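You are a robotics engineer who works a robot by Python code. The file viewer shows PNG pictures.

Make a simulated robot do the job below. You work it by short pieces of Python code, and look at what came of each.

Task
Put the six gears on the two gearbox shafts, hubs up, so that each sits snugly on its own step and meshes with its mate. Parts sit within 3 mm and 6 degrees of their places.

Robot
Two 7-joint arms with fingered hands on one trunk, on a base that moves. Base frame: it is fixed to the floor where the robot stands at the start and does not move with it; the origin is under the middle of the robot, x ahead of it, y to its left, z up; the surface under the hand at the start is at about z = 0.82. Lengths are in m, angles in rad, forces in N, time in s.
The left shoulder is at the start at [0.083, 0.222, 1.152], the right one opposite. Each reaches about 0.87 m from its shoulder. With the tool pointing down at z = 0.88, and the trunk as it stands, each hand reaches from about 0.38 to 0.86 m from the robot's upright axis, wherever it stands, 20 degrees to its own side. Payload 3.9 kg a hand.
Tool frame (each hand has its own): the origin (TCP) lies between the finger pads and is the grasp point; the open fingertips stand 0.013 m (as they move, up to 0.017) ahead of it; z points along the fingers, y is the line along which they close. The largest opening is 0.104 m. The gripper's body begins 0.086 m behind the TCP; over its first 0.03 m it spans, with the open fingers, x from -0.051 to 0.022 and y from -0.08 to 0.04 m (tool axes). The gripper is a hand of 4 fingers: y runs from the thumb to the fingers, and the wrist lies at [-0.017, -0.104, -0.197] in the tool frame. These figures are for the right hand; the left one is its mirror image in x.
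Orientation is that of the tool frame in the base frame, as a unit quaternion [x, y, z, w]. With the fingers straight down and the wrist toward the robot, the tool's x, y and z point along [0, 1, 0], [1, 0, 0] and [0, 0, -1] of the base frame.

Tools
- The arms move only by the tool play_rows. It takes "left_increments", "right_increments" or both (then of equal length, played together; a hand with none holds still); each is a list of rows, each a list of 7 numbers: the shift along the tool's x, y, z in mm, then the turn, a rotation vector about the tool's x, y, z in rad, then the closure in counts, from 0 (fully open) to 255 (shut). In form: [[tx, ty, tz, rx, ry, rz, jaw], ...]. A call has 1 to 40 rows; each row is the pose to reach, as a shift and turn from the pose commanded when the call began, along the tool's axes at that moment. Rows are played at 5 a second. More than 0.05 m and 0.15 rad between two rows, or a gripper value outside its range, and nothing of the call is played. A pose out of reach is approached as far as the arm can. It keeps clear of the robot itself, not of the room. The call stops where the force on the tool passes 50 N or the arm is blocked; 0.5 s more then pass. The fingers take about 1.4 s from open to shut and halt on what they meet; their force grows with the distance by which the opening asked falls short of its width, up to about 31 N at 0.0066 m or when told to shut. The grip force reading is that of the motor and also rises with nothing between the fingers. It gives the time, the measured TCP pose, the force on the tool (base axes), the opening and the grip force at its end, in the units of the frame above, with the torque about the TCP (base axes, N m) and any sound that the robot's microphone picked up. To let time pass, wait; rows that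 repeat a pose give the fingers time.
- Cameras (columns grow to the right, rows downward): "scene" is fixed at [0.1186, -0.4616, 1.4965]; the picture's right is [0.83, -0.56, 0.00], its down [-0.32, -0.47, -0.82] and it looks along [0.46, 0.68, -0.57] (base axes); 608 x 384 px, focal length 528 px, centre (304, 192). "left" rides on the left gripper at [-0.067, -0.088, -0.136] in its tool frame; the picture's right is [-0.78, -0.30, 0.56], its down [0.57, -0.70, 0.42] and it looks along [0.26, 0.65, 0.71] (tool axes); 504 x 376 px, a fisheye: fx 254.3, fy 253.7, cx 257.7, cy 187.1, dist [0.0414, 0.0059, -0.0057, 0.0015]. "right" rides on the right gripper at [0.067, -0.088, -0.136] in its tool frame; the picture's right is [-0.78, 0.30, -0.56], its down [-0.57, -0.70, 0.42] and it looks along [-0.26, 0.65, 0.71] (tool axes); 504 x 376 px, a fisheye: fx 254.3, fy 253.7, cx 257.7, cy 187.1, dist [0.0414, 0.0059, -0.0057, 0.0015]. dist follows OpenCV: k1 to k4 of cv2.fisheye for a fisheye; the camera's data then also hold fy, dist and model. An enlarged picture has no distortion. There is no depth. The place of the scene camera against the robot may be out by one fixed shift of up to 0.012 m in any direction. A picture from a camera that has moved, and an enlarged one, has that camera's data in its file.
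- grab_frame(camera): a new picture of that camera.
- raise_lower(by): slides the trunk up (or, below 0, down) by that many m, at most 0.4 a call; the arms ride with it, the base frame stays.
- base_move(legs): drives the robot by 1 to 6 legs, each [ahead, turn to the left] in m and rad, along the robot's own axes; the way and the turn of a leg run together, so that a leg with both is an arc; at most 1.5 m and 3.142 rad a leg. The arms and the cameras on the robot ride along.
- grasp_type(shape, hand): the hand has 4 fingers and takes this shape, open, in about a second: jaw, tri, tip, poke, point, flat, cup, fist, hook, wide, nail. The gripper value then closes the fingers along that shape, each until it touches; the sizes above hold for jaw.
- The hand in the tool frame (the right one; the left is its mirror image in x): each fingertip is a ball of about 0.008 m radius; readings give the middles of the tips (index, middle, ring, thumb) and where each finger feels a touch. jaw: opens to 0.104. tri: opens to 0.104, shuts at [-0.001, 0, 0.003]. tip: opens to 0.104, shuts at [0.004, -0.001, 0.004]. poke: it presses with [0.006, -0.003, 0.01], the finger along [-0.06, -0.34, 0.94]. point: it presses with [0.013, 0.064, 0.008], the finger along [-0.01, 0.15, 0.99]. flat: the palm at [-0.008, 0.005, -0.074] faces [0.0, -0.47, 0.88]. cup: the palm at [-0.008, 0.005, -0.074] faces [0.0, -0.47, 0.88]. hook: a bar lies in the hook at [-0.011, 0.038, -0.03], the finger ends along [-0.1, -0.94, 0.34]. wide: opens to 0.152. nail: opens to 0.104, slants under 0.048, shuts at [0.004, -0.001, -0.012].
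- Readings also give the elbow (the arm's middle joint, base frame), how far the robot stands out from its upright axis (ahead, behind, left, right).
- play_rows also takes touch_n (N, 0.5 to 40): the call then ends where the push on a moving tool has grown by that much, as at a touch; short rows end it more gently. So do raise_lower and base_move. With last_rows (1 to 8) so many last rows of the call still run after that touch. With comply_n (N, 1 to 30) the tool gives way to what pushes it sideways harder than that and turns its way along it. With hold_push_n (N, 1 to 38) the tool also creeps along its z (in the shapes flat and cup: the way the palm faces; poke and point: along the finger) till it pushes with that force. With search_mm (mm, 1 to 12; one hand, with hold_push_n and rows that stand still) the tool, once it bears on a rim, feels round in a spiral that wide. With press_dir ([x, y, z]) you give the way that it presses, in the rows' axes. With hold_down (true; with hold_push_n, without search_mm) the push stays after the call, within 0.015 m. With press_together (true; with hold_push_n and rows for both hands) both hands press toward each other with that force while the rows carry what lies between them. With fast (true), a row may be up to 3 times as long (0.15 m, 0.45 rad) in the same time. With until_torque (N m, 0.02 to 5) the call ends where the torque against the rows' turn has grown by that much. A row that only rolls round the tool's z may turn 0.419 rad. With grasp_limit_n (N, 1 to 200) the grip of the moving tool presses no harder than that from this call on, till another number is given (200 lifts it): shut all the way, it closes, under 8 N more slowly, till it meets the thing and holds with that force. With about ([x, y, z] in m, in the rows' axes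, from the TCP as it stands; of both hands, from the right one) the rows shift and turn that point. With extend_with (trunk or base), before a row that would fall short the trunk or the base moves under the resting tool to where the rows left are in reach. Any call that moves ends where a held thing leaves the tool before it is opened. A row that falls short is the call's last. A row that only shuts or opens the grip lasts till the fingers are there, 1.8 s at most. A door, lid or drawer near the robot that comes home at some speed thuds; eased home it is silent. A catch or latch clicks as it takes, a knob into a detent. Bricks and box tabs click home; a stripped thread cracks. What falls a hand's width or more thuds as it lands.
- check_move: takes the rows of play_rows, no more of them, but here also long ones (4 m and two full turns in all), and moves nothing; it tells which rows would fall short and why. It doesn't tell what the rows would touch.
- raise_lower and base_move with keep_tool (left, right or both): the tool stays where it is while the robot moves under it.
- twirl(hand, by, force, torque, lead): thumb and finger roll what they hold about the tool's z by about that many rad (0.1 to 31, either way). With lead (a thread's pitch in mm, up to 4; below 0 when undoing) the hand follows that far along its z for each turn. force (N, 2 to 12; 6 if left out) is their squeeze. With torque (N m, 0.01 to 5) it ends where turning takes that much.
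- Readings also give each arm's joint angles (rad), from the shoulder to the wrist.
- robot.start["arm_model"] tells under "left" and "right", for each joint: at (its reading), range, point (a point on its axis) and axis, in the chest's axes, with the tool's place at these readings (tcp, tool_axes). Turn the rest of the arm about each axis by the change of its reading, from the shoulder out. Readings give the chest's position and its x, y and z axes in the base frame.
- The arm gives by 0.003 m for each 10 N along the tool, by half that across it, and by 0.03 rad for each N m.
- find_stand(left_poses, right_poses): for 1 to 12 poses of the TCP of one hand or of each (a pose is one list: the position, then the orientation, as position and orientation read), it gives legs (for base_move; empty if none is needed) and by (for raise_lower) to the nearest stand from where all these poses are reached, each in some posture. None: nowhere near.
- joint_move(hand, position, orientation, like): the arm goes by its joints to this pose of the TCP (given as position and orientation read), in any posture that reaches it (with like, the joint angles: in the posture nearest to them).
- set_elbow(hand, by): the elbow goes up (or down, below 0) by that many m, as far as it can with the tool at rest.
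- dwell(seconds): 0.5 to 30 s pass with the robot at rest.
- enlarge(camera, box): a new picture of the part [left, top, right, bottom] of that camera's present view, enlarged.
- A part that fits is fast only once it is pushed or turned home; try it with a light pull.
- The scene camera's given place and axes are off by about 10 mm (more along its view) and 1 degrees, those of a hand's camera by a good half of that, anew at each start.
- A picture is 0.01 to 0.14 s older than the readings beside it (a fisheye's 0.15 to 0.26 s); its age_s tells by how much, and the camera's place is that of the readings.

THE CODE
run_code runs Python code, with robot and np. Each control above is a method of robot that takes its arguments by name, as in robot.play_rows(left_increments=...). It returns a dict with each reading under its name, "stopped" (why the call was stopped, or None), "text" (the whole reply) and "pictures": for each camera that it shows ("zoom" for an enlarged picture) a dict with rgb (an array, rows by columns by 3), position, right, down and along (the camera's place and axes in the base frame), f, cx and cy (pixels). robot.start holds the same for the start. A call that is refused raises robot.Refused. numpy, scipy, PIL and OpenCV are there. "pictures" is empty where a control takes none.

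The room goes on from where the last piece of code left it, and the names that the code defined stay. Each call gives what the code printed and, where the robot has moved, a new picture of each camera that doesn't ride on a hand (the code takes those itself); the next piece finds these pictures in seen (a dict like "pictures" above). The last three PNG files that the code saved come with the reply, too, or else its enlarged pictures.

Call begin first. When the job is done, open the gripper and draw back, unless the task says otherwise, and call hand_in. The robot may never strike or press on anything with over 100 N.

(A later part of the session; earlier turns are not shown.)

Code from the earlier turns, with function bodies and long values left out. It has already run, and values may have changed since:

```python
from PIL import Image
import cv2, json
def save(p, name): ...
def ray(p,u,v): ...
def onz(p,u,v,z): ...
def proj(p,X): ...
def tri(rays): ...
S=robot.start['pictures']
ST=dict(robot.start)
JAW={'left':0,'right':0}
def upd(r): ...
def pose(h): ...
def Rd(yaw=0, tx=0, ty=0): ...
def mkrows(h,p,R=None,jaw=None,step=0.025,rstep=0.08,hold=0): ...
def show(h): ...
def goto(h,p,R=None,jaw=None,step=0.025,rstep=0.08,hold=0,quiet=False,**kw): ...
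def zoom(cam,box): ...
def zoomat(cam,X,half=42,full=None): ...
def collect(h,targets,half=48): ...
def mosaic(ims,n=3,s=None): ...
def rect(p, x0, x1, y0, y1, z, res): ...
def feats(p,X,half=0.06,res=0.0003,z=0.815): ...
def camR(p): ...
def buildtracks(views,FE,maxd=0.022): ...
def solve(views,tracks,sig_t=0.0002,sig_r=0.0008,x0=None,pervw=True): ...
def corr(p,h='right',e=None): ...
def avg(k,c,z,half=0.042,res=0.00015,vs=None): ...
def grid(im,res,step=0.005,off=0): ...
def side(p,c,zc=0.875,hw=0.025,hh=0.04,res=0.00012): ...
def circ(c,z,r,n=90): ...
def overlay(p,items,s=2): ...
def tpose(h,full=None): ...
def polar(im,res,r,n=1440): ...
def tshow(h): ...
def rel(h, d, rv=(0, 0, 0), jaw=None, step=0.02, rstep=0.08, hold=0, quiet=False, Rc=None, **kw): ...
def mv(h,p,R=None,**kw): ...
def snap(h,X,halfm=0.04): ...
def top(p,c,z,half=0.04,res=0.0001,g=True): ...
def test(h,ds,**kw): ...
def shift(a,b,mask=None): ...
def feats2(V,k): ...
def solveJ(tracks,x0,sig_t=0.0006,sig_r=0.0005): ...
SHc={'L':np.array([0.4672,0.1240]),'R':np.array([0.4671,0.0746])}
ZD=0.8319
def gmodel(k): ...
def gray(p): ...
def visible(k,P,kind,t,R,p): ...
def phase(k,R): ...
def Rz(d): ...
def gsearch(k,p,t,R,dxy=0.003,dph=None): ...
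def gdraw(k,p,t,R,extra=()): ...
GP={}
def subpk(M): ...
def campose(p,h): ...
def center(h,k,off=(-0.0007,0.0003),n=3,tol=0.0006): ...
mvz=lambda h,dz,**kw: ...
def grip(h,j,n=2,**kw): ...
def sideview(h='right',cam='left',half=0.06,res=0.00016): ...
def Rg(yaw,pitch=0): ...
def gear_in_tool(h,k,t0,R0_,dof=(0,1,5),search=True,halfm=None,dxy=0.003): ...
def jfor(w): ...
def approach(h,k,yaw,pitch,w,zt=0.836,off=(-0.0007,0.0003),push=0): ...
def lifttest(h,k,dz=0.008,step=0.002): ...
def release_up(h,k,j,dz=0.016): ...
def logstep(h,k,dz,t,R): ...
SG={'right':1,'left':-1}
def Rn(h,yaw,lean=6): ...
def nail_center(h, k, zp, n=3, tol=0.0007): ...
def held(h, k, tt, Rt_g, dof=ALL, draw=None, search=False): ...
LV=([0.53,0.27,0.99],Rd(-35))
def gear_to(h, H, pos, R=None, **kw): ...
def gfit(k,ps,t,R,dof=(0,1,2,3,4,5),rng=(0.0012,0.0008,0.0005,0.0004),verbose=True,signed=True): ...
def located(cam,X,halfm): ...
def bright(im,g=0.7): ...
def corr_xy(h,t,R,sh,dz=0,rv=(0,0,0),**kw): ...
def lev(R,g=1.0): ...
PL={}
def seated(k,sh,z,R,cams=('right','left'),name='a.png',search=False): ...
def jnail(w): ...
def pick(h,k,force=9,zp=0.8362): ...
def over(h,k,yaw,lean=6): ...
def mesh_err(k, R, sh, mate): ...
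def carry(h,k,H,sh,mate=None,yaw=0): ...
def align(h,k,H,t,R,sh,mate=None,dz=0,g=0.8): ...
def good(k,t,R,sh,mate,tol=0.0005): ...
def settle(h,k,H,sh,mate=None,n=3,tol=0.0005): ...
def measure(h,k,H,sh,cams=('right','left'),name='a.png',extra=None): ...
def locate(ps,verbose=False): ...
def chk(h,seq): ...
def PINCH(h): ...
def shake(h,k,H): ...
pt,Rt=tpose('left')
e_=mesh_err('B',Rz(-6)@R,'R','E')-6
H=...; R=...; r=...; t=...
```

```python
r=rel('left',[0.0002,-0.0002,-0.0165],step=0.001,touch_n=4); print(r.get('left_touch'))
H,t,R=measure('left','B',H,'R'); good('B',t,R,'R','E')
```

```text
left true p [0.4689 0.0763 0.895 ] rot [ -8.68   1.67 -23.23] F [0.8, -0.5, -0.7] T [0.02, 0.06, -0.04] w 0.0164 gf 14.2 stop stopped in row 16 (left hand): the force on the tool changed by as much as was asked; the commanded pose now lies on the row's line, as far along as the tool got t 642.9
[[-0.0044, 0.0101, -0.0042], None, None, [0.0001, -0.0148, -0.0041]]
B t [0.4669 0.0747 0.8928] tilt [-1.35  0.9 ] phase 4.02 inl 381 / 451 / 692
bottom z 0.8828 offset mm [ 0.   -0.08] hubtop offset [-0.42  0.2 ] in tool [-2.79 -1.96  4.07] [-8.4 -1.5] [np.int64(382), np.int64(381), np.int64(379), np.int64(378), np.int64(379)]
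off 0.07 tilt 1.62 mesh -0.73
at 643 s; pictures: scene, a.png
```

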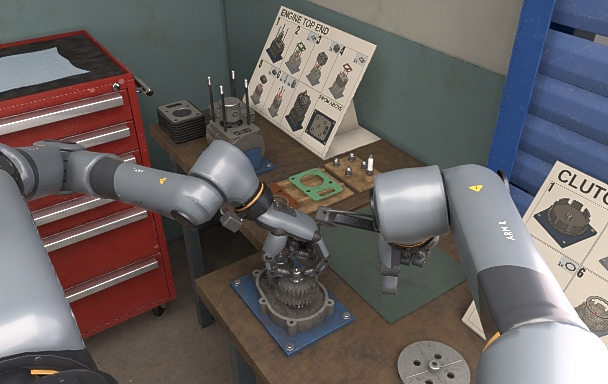

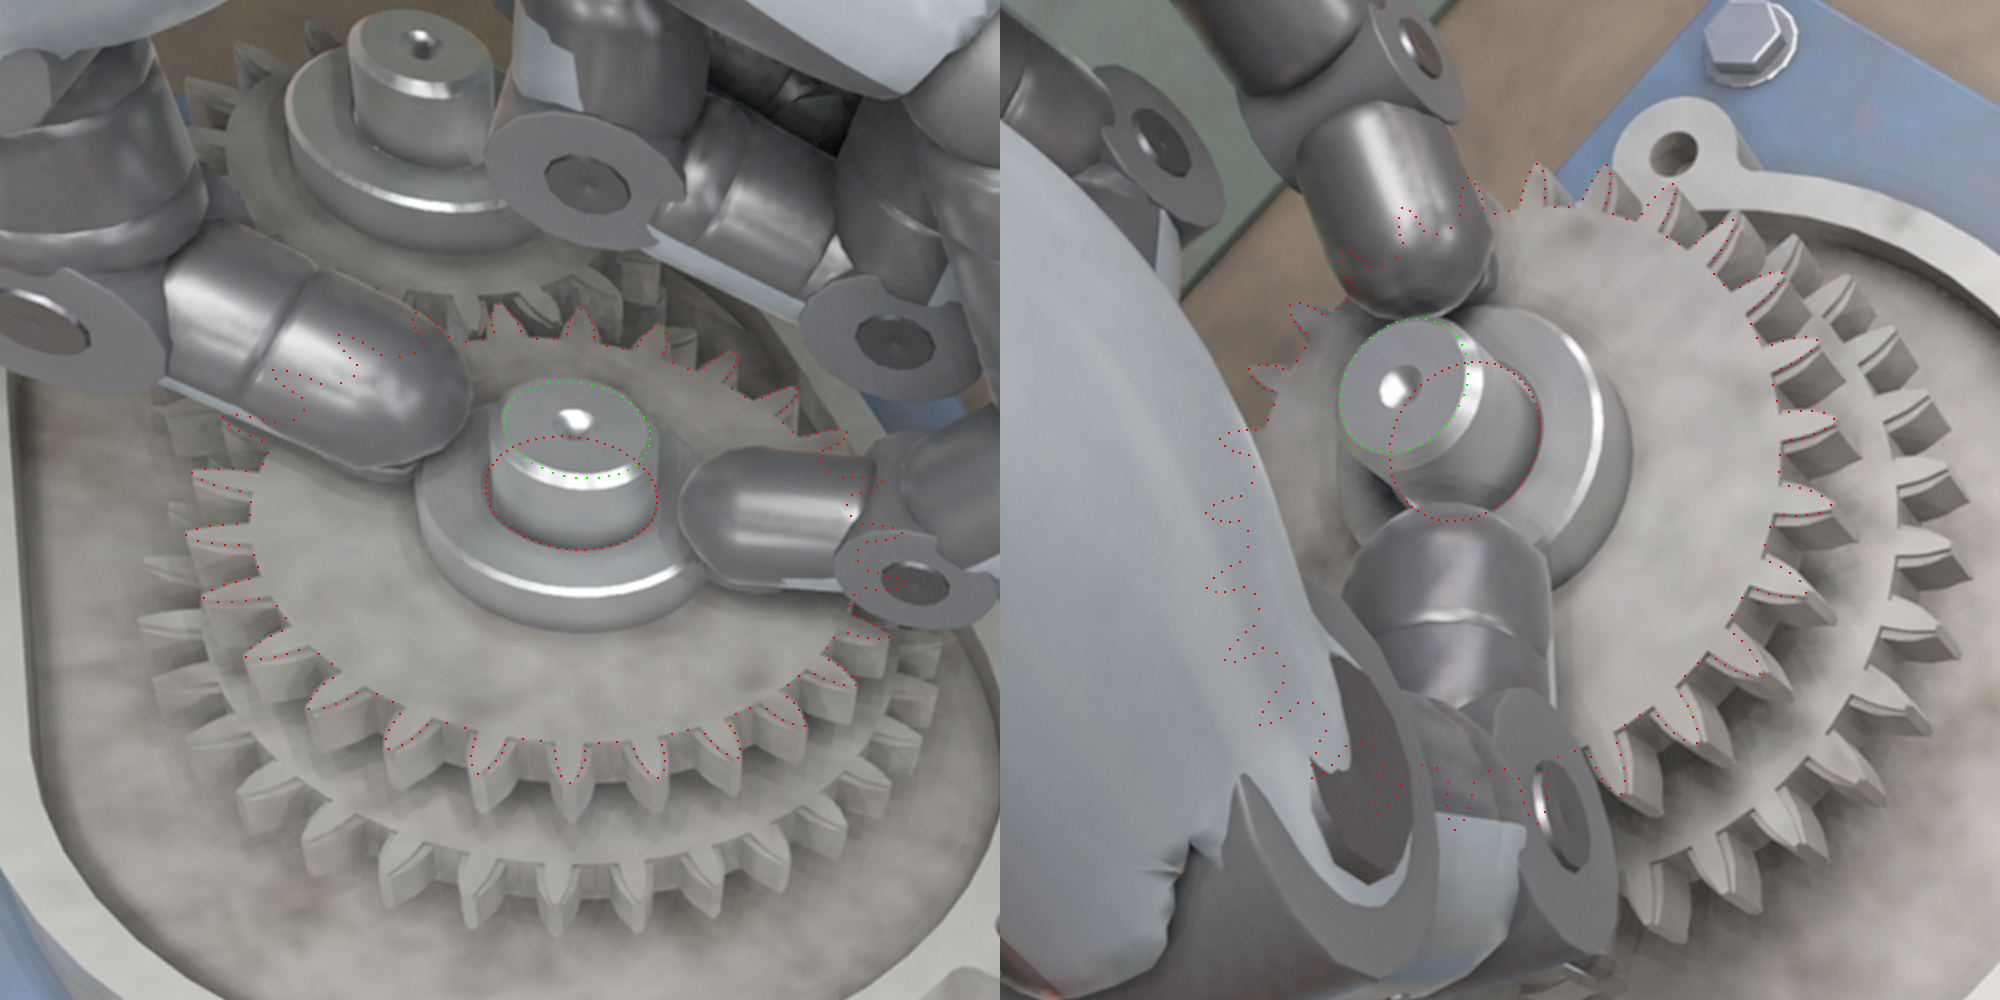

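```python
grip('left',jnail(0.036),n=3)
r=rel('left',[0,0,0.06],step=0.005,touch_n=4,hold=1)
mv('left',*LV)
upd(robot.dwell(seconds=2))
seated('B','R',0.883,R,name='a.png'); seated('E','L',0.883,PL['E'][1],name=None)
print('mesh',mesh_err('B',PL['B'][1],'R','E'))
mv('right',[0.50,-0.02,1.0],Rd(0),jaw=130)
ims=[snap(c,[0.467,0.10,0.88],0.065)['rgb'] for c in('right','left')]
Image.fromarray(np.hstack([cv2.resize(bright(i),None,fx=1.9,fy=1.9,interpolation=cv2.INTER_CUBIC) for i in ims])).save('b.png')
```

```text
w 0.0371 gf 0.1 tips [[-0.0106, 0.0253, -0.0115], [0.0113, -0.0039, -0.0463], [0.0299, -0.0071, -0.0541], [-0.0004, -0.0275, -0.0131]] touch None F [-0.2, -0.3, -0.2] None
left true p [0.468  0.076  0.9556] rot [ -8.7    1.64 -23.27] F [0.4, -0.3, 0.5] T [-0.01, -0.02, 0.01] w 0.0371 gf 0.1 stop None t 647.2
left true p [0.5311 0.2694 0.9896] rot [ -0.27  -0.1  -34.85] F [-0.8, 0.1, -0.1] T [-0.02, 0.0, 0.02] w 0.0371 gf 0.0 stop None t 649.8
B t [0.4668 0.0744 0.8928] tilt [ 0.12 -0.02] phase 3.4 inl 546 / 619 / 692
offset [-0.27 -0.16] bottom 0.8828
E t [0.4673 0.1242 0.8928] tilt [-0.03  0.14] phase 4.72 inl 355 / 435 / 516
offset [0.12 0.16] bottom 0.8828
mesh 0.058408127417325116
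right true p [ 0.5009 -0.0195  0.9996] rot [ 0.12 -0.28  0.07] F [-0.1, 1.6, -0.2] T [0.03, 0.0, 0.01] w 0.0511 gf 0.1 stop None t 653.9
at 654 s; pictures: scene, a.png, b.png
```

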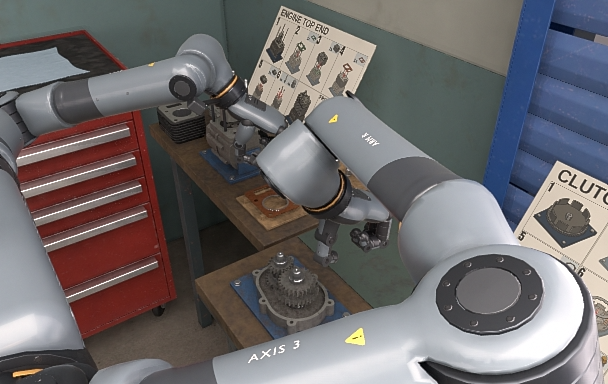

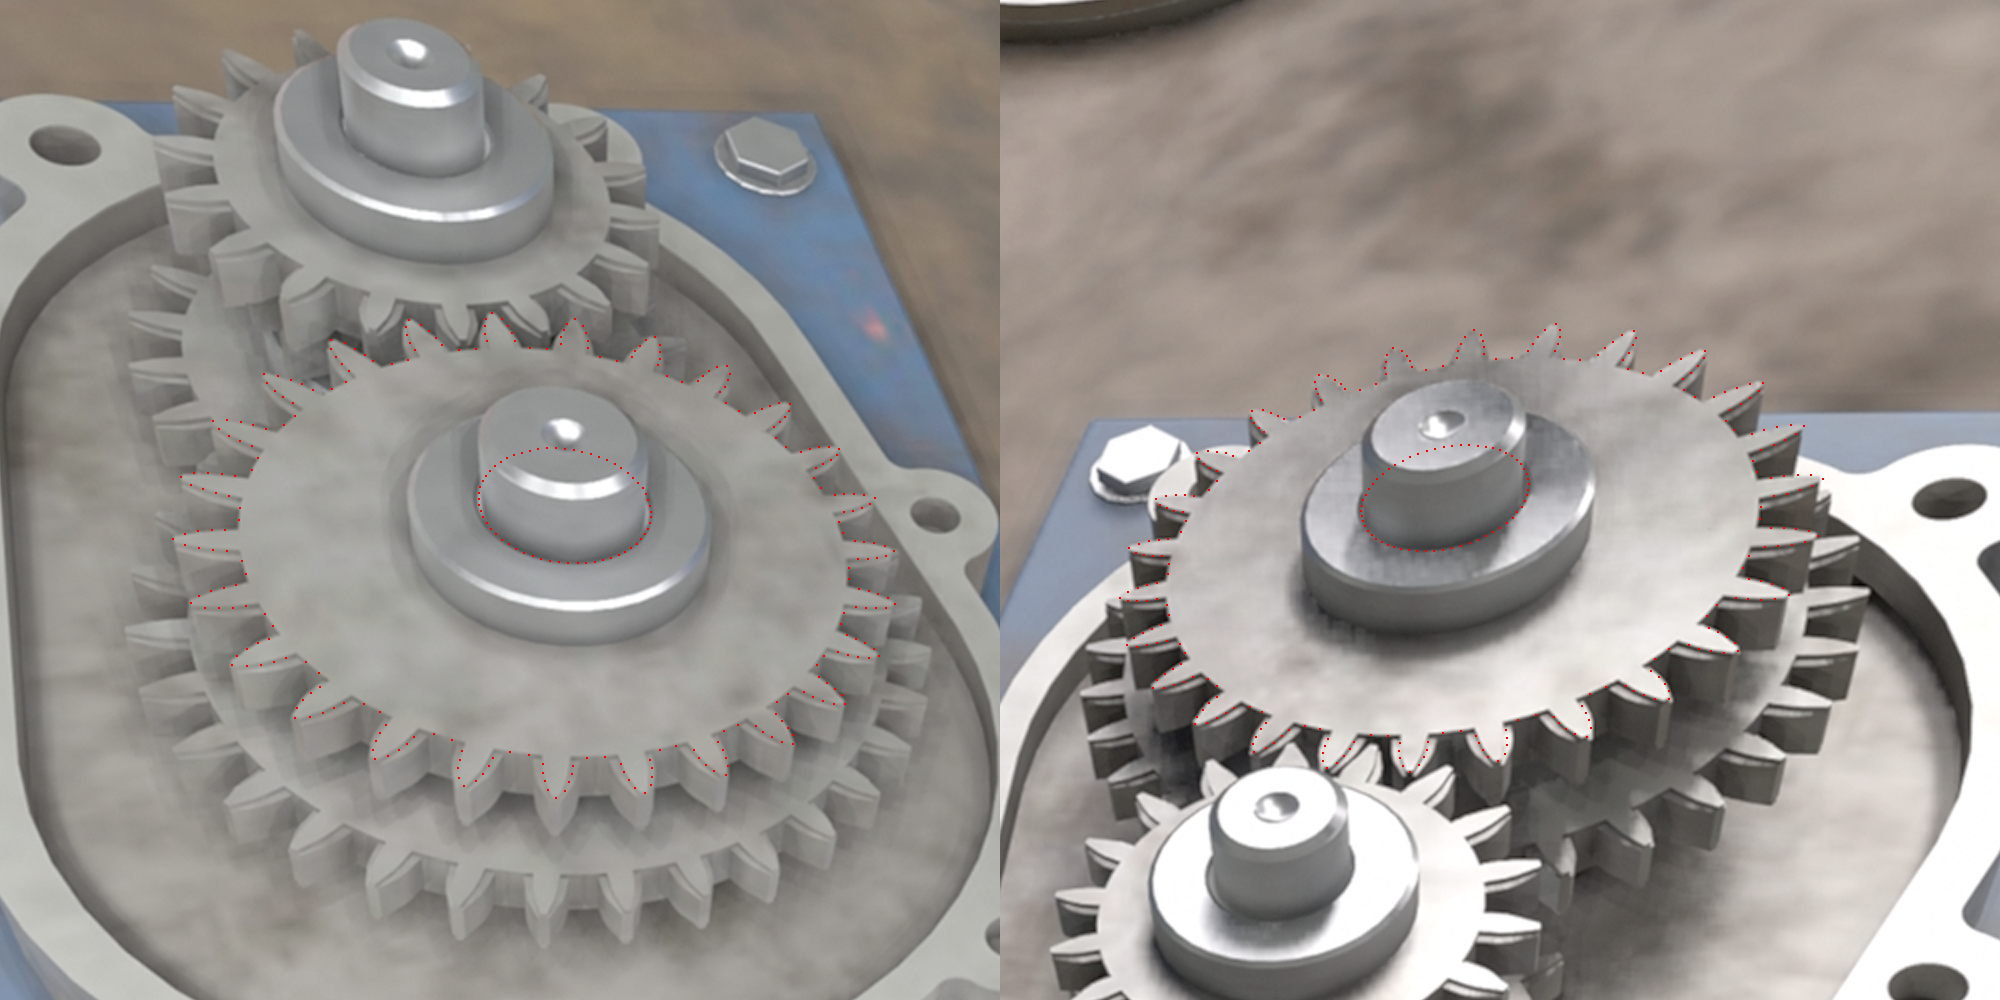

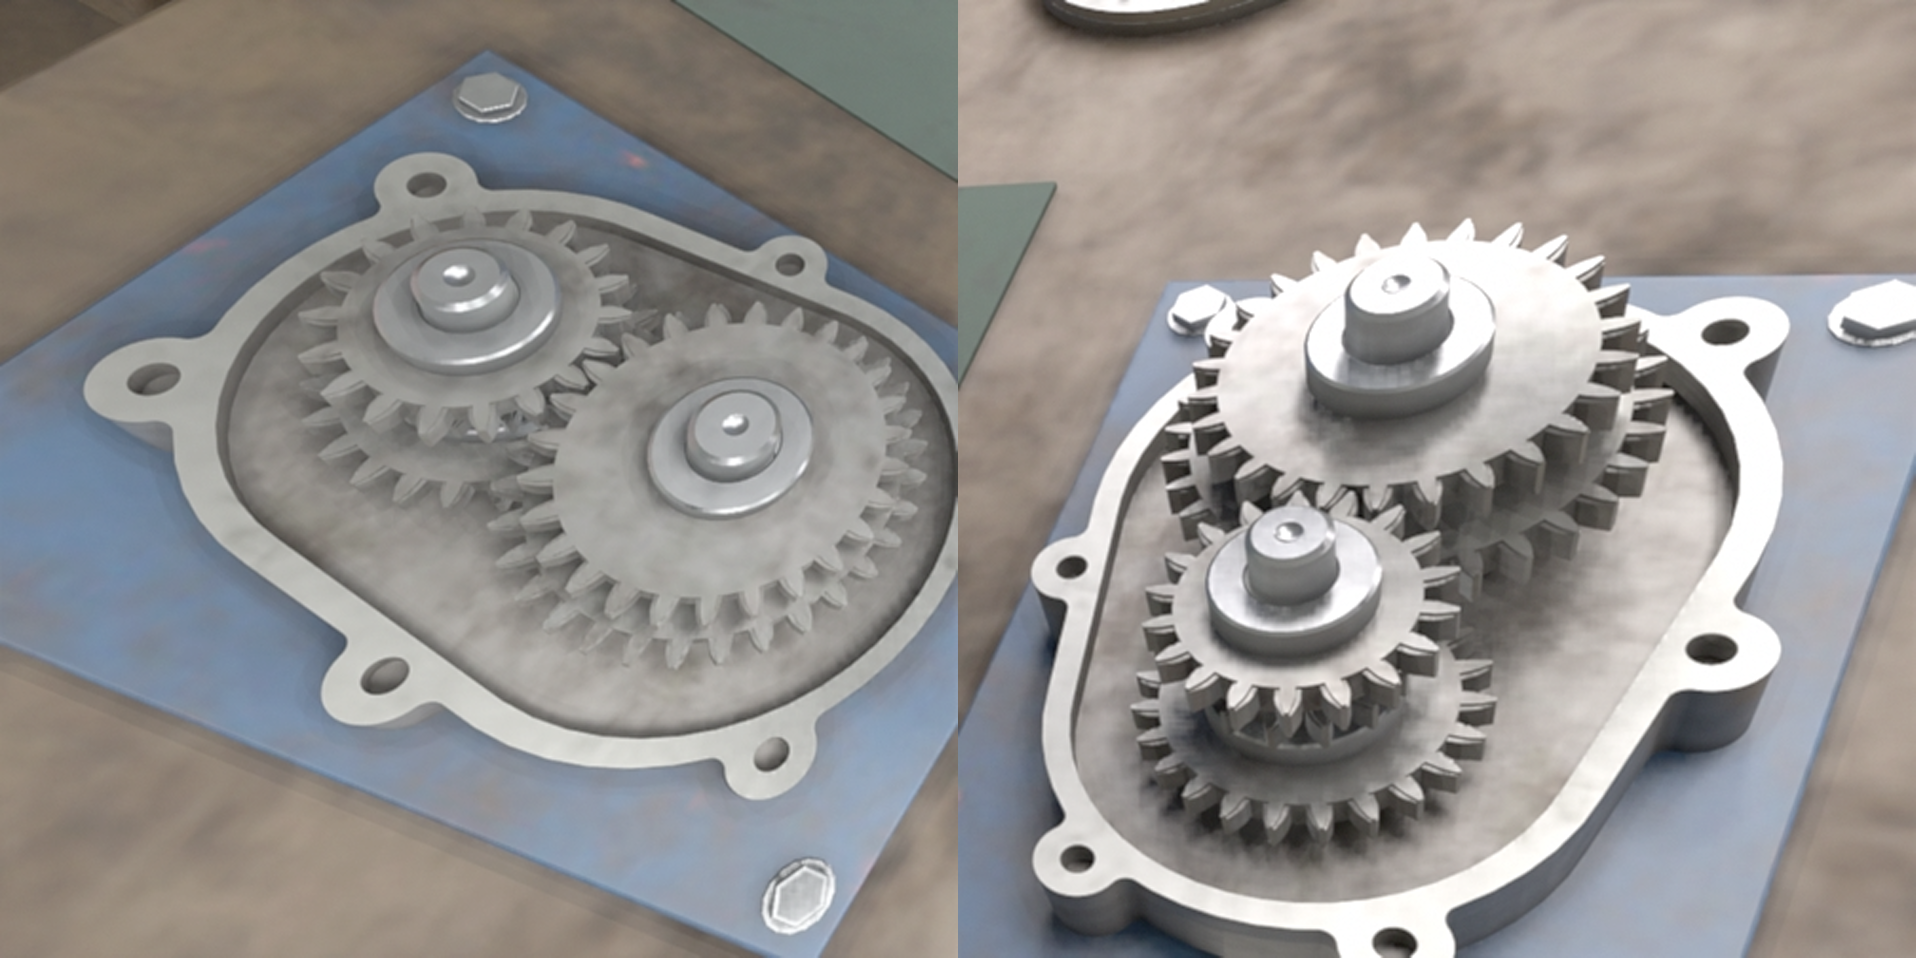

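```python
mv('right',[0.535,-0.198,1.142],Rd(0))
mv('left',[0.554,0.245,1.088],Rd(0))
for h in('left','right'):
    upd(robot.grasp_type(shape='jaw',hand=h)); JAW[h]=0
upd(robot.dwell(seconds=2)); print(ST['left_grip_width'],ST['right_grip_width'])
now={c:robot.grab_frame(camera=c)['pictures'][c]['rgb'] for c in('scene','left','right')}
Image.fromarray(mosaic([S[c]['rgb'] for c in now]+[now[c] for c in now],3)).save('a.png')
z=zoom('scene',[240,240,350,335]); Image.fromarray(cv2.resize(bright(z['rgb']),None,fx=2,fy=2,interpolation=cv2.INTER_CUBIC)).save('b.png')
for k in PL: print(k,PL[k][0],np.degrees(np.linalg.norm(PL[k][1][:2,2])).round(2))
```

```text
right true p [ 0.5352 -0.1984  1.1422] rot [-0.23  0.04  0.17] F [-0.2, -0.7, -0.1] T [0.0, 0.0, 0.0] w 0.0511 gf 0.0 stop None t 656.9
left true p [0.5526 0.2453 1.0866] rot [-0.06  0.15  0.18] F [-0.7, 0.8, -0.2] T [-0.01, -0.02, 0.02] w 0.0371 gf 0.0 stop None t 659.0
0.0946 0.1031
D [0.4671 0.1244 0.8589] 0.33
C [0.4671 0.0751 0.859 ] 0.13
F [0.4673 0.1242 0.876 ] 0.47
A [0.4673 0.0744 0.8757] 0.53
E [0.4673 0.1242 0.8928] 0.14
B [0.4668 0.0744 0.8928] 0.13
at 664 s; pictures: scene, a.png, b.png
```

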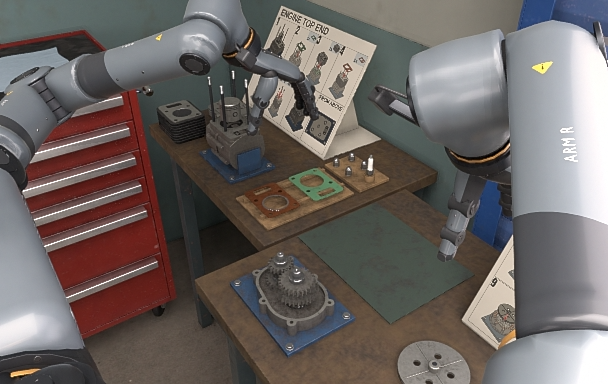

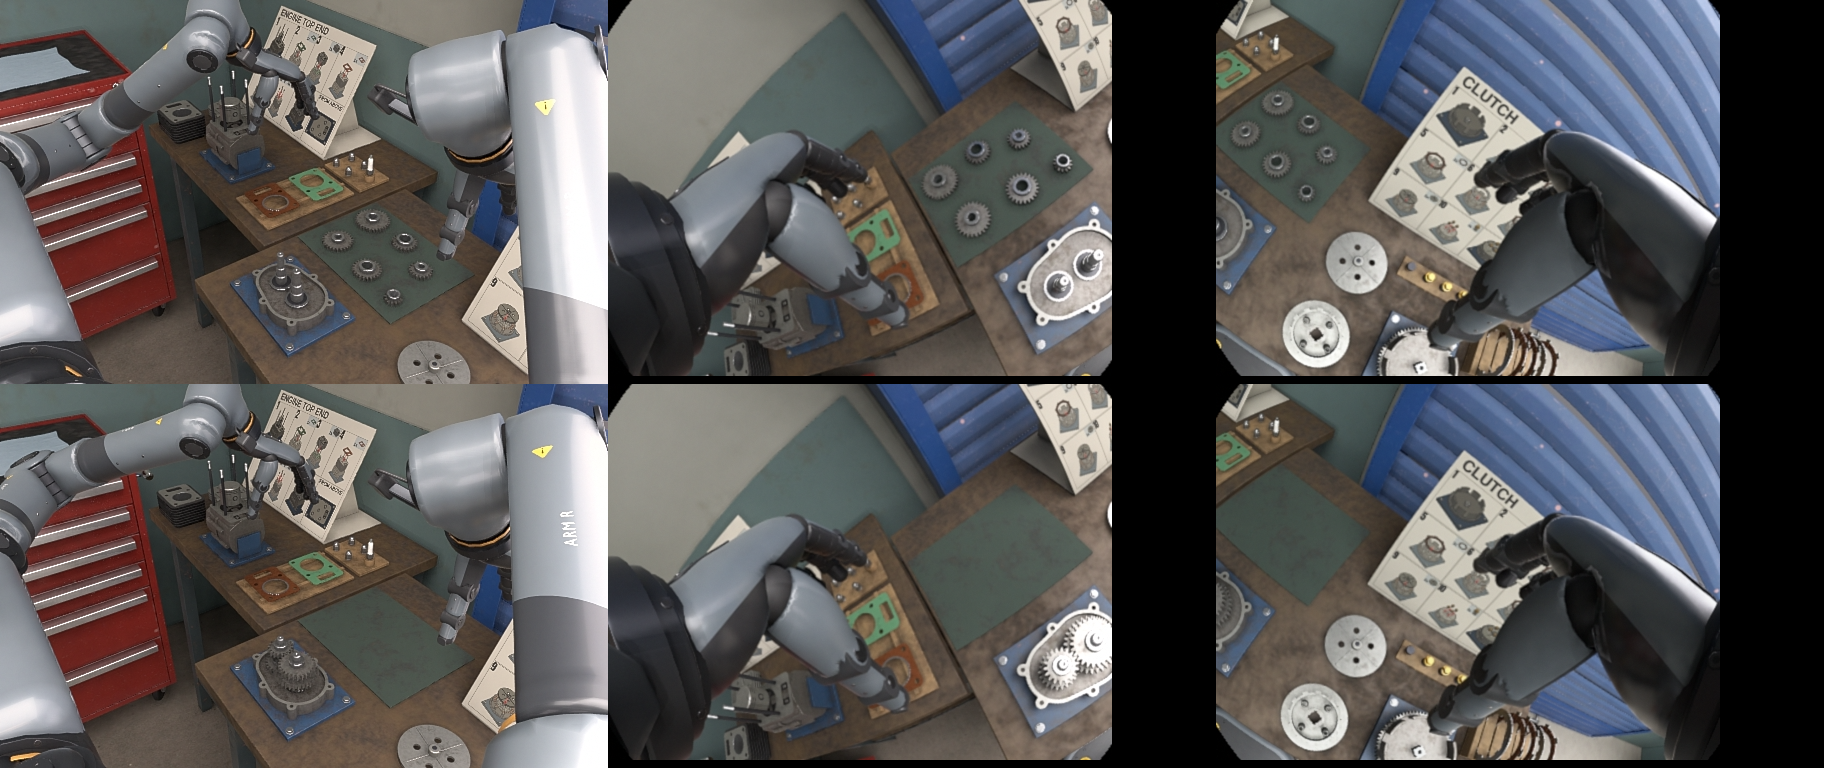

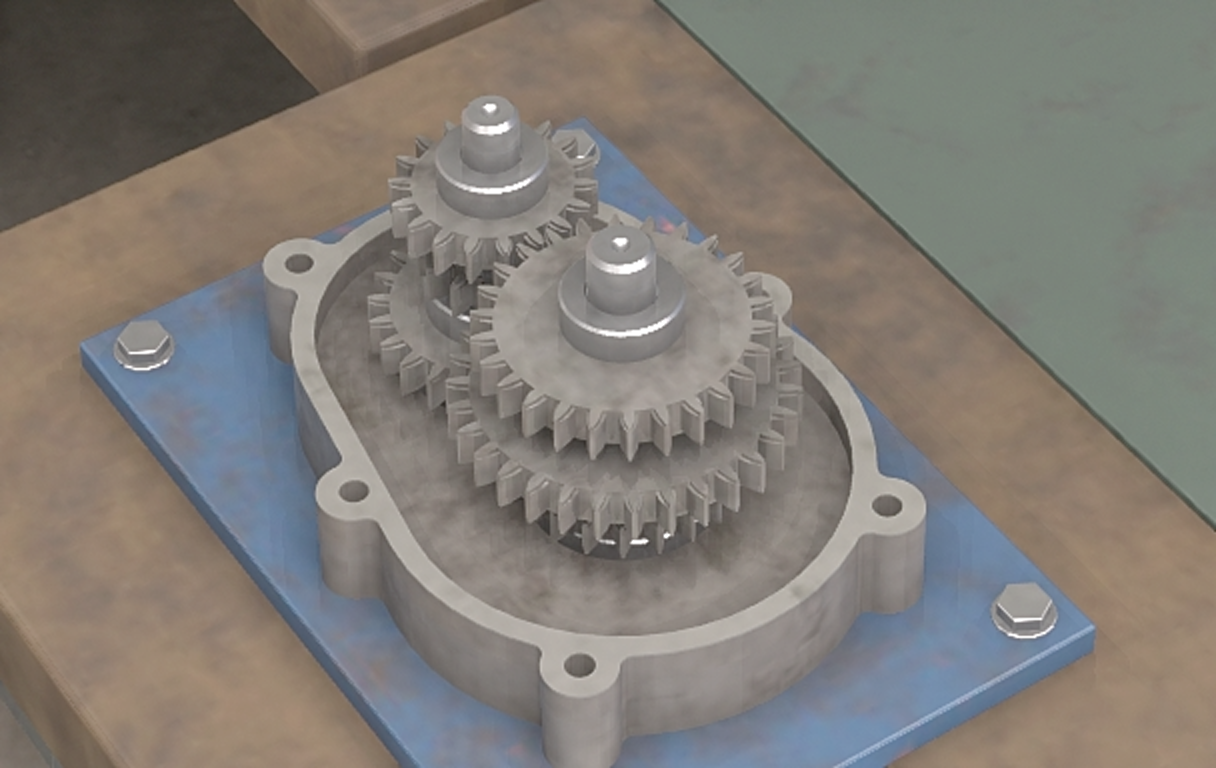

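```python
print(ST['left_fingertips'],ST['left_grasp_force'])
grip('left',60,n=3); grip('left',0,n=4)
```

```text
[[-0.012, 0.0583, 0.0028], [0.0105, 0.0606, 0.0035], [0.0357, 0.0607, 0.0004], [0.0004, -0.0601, 0.0015]] 0.0
w 0.0797 gf 0.1 tips [[-0.0115, 0.0484, 0.0035], [0.0113, 0.0469, 0.0045], [0.0338, 0.048, -0.0008], [0.0003, -0.048, 0.0035]] touch None F [0.8, 0.9, -0.1] None
w 0.1018 gf 0.0 tips [[-0.0115, 0.0582, 0.0031], [0.011, 0.0605, 0.0044], [0.0354, 0.0604, 0.0013], [0.0005, -0.0615, 0.0009]] touch None F [0.5, 0.2, 0.5] None
at 669 s; pictures: scene
```

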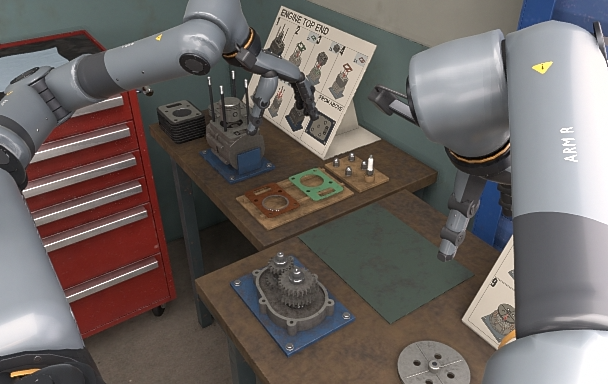

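Request:
hand_in()

```text
Handed in.
```

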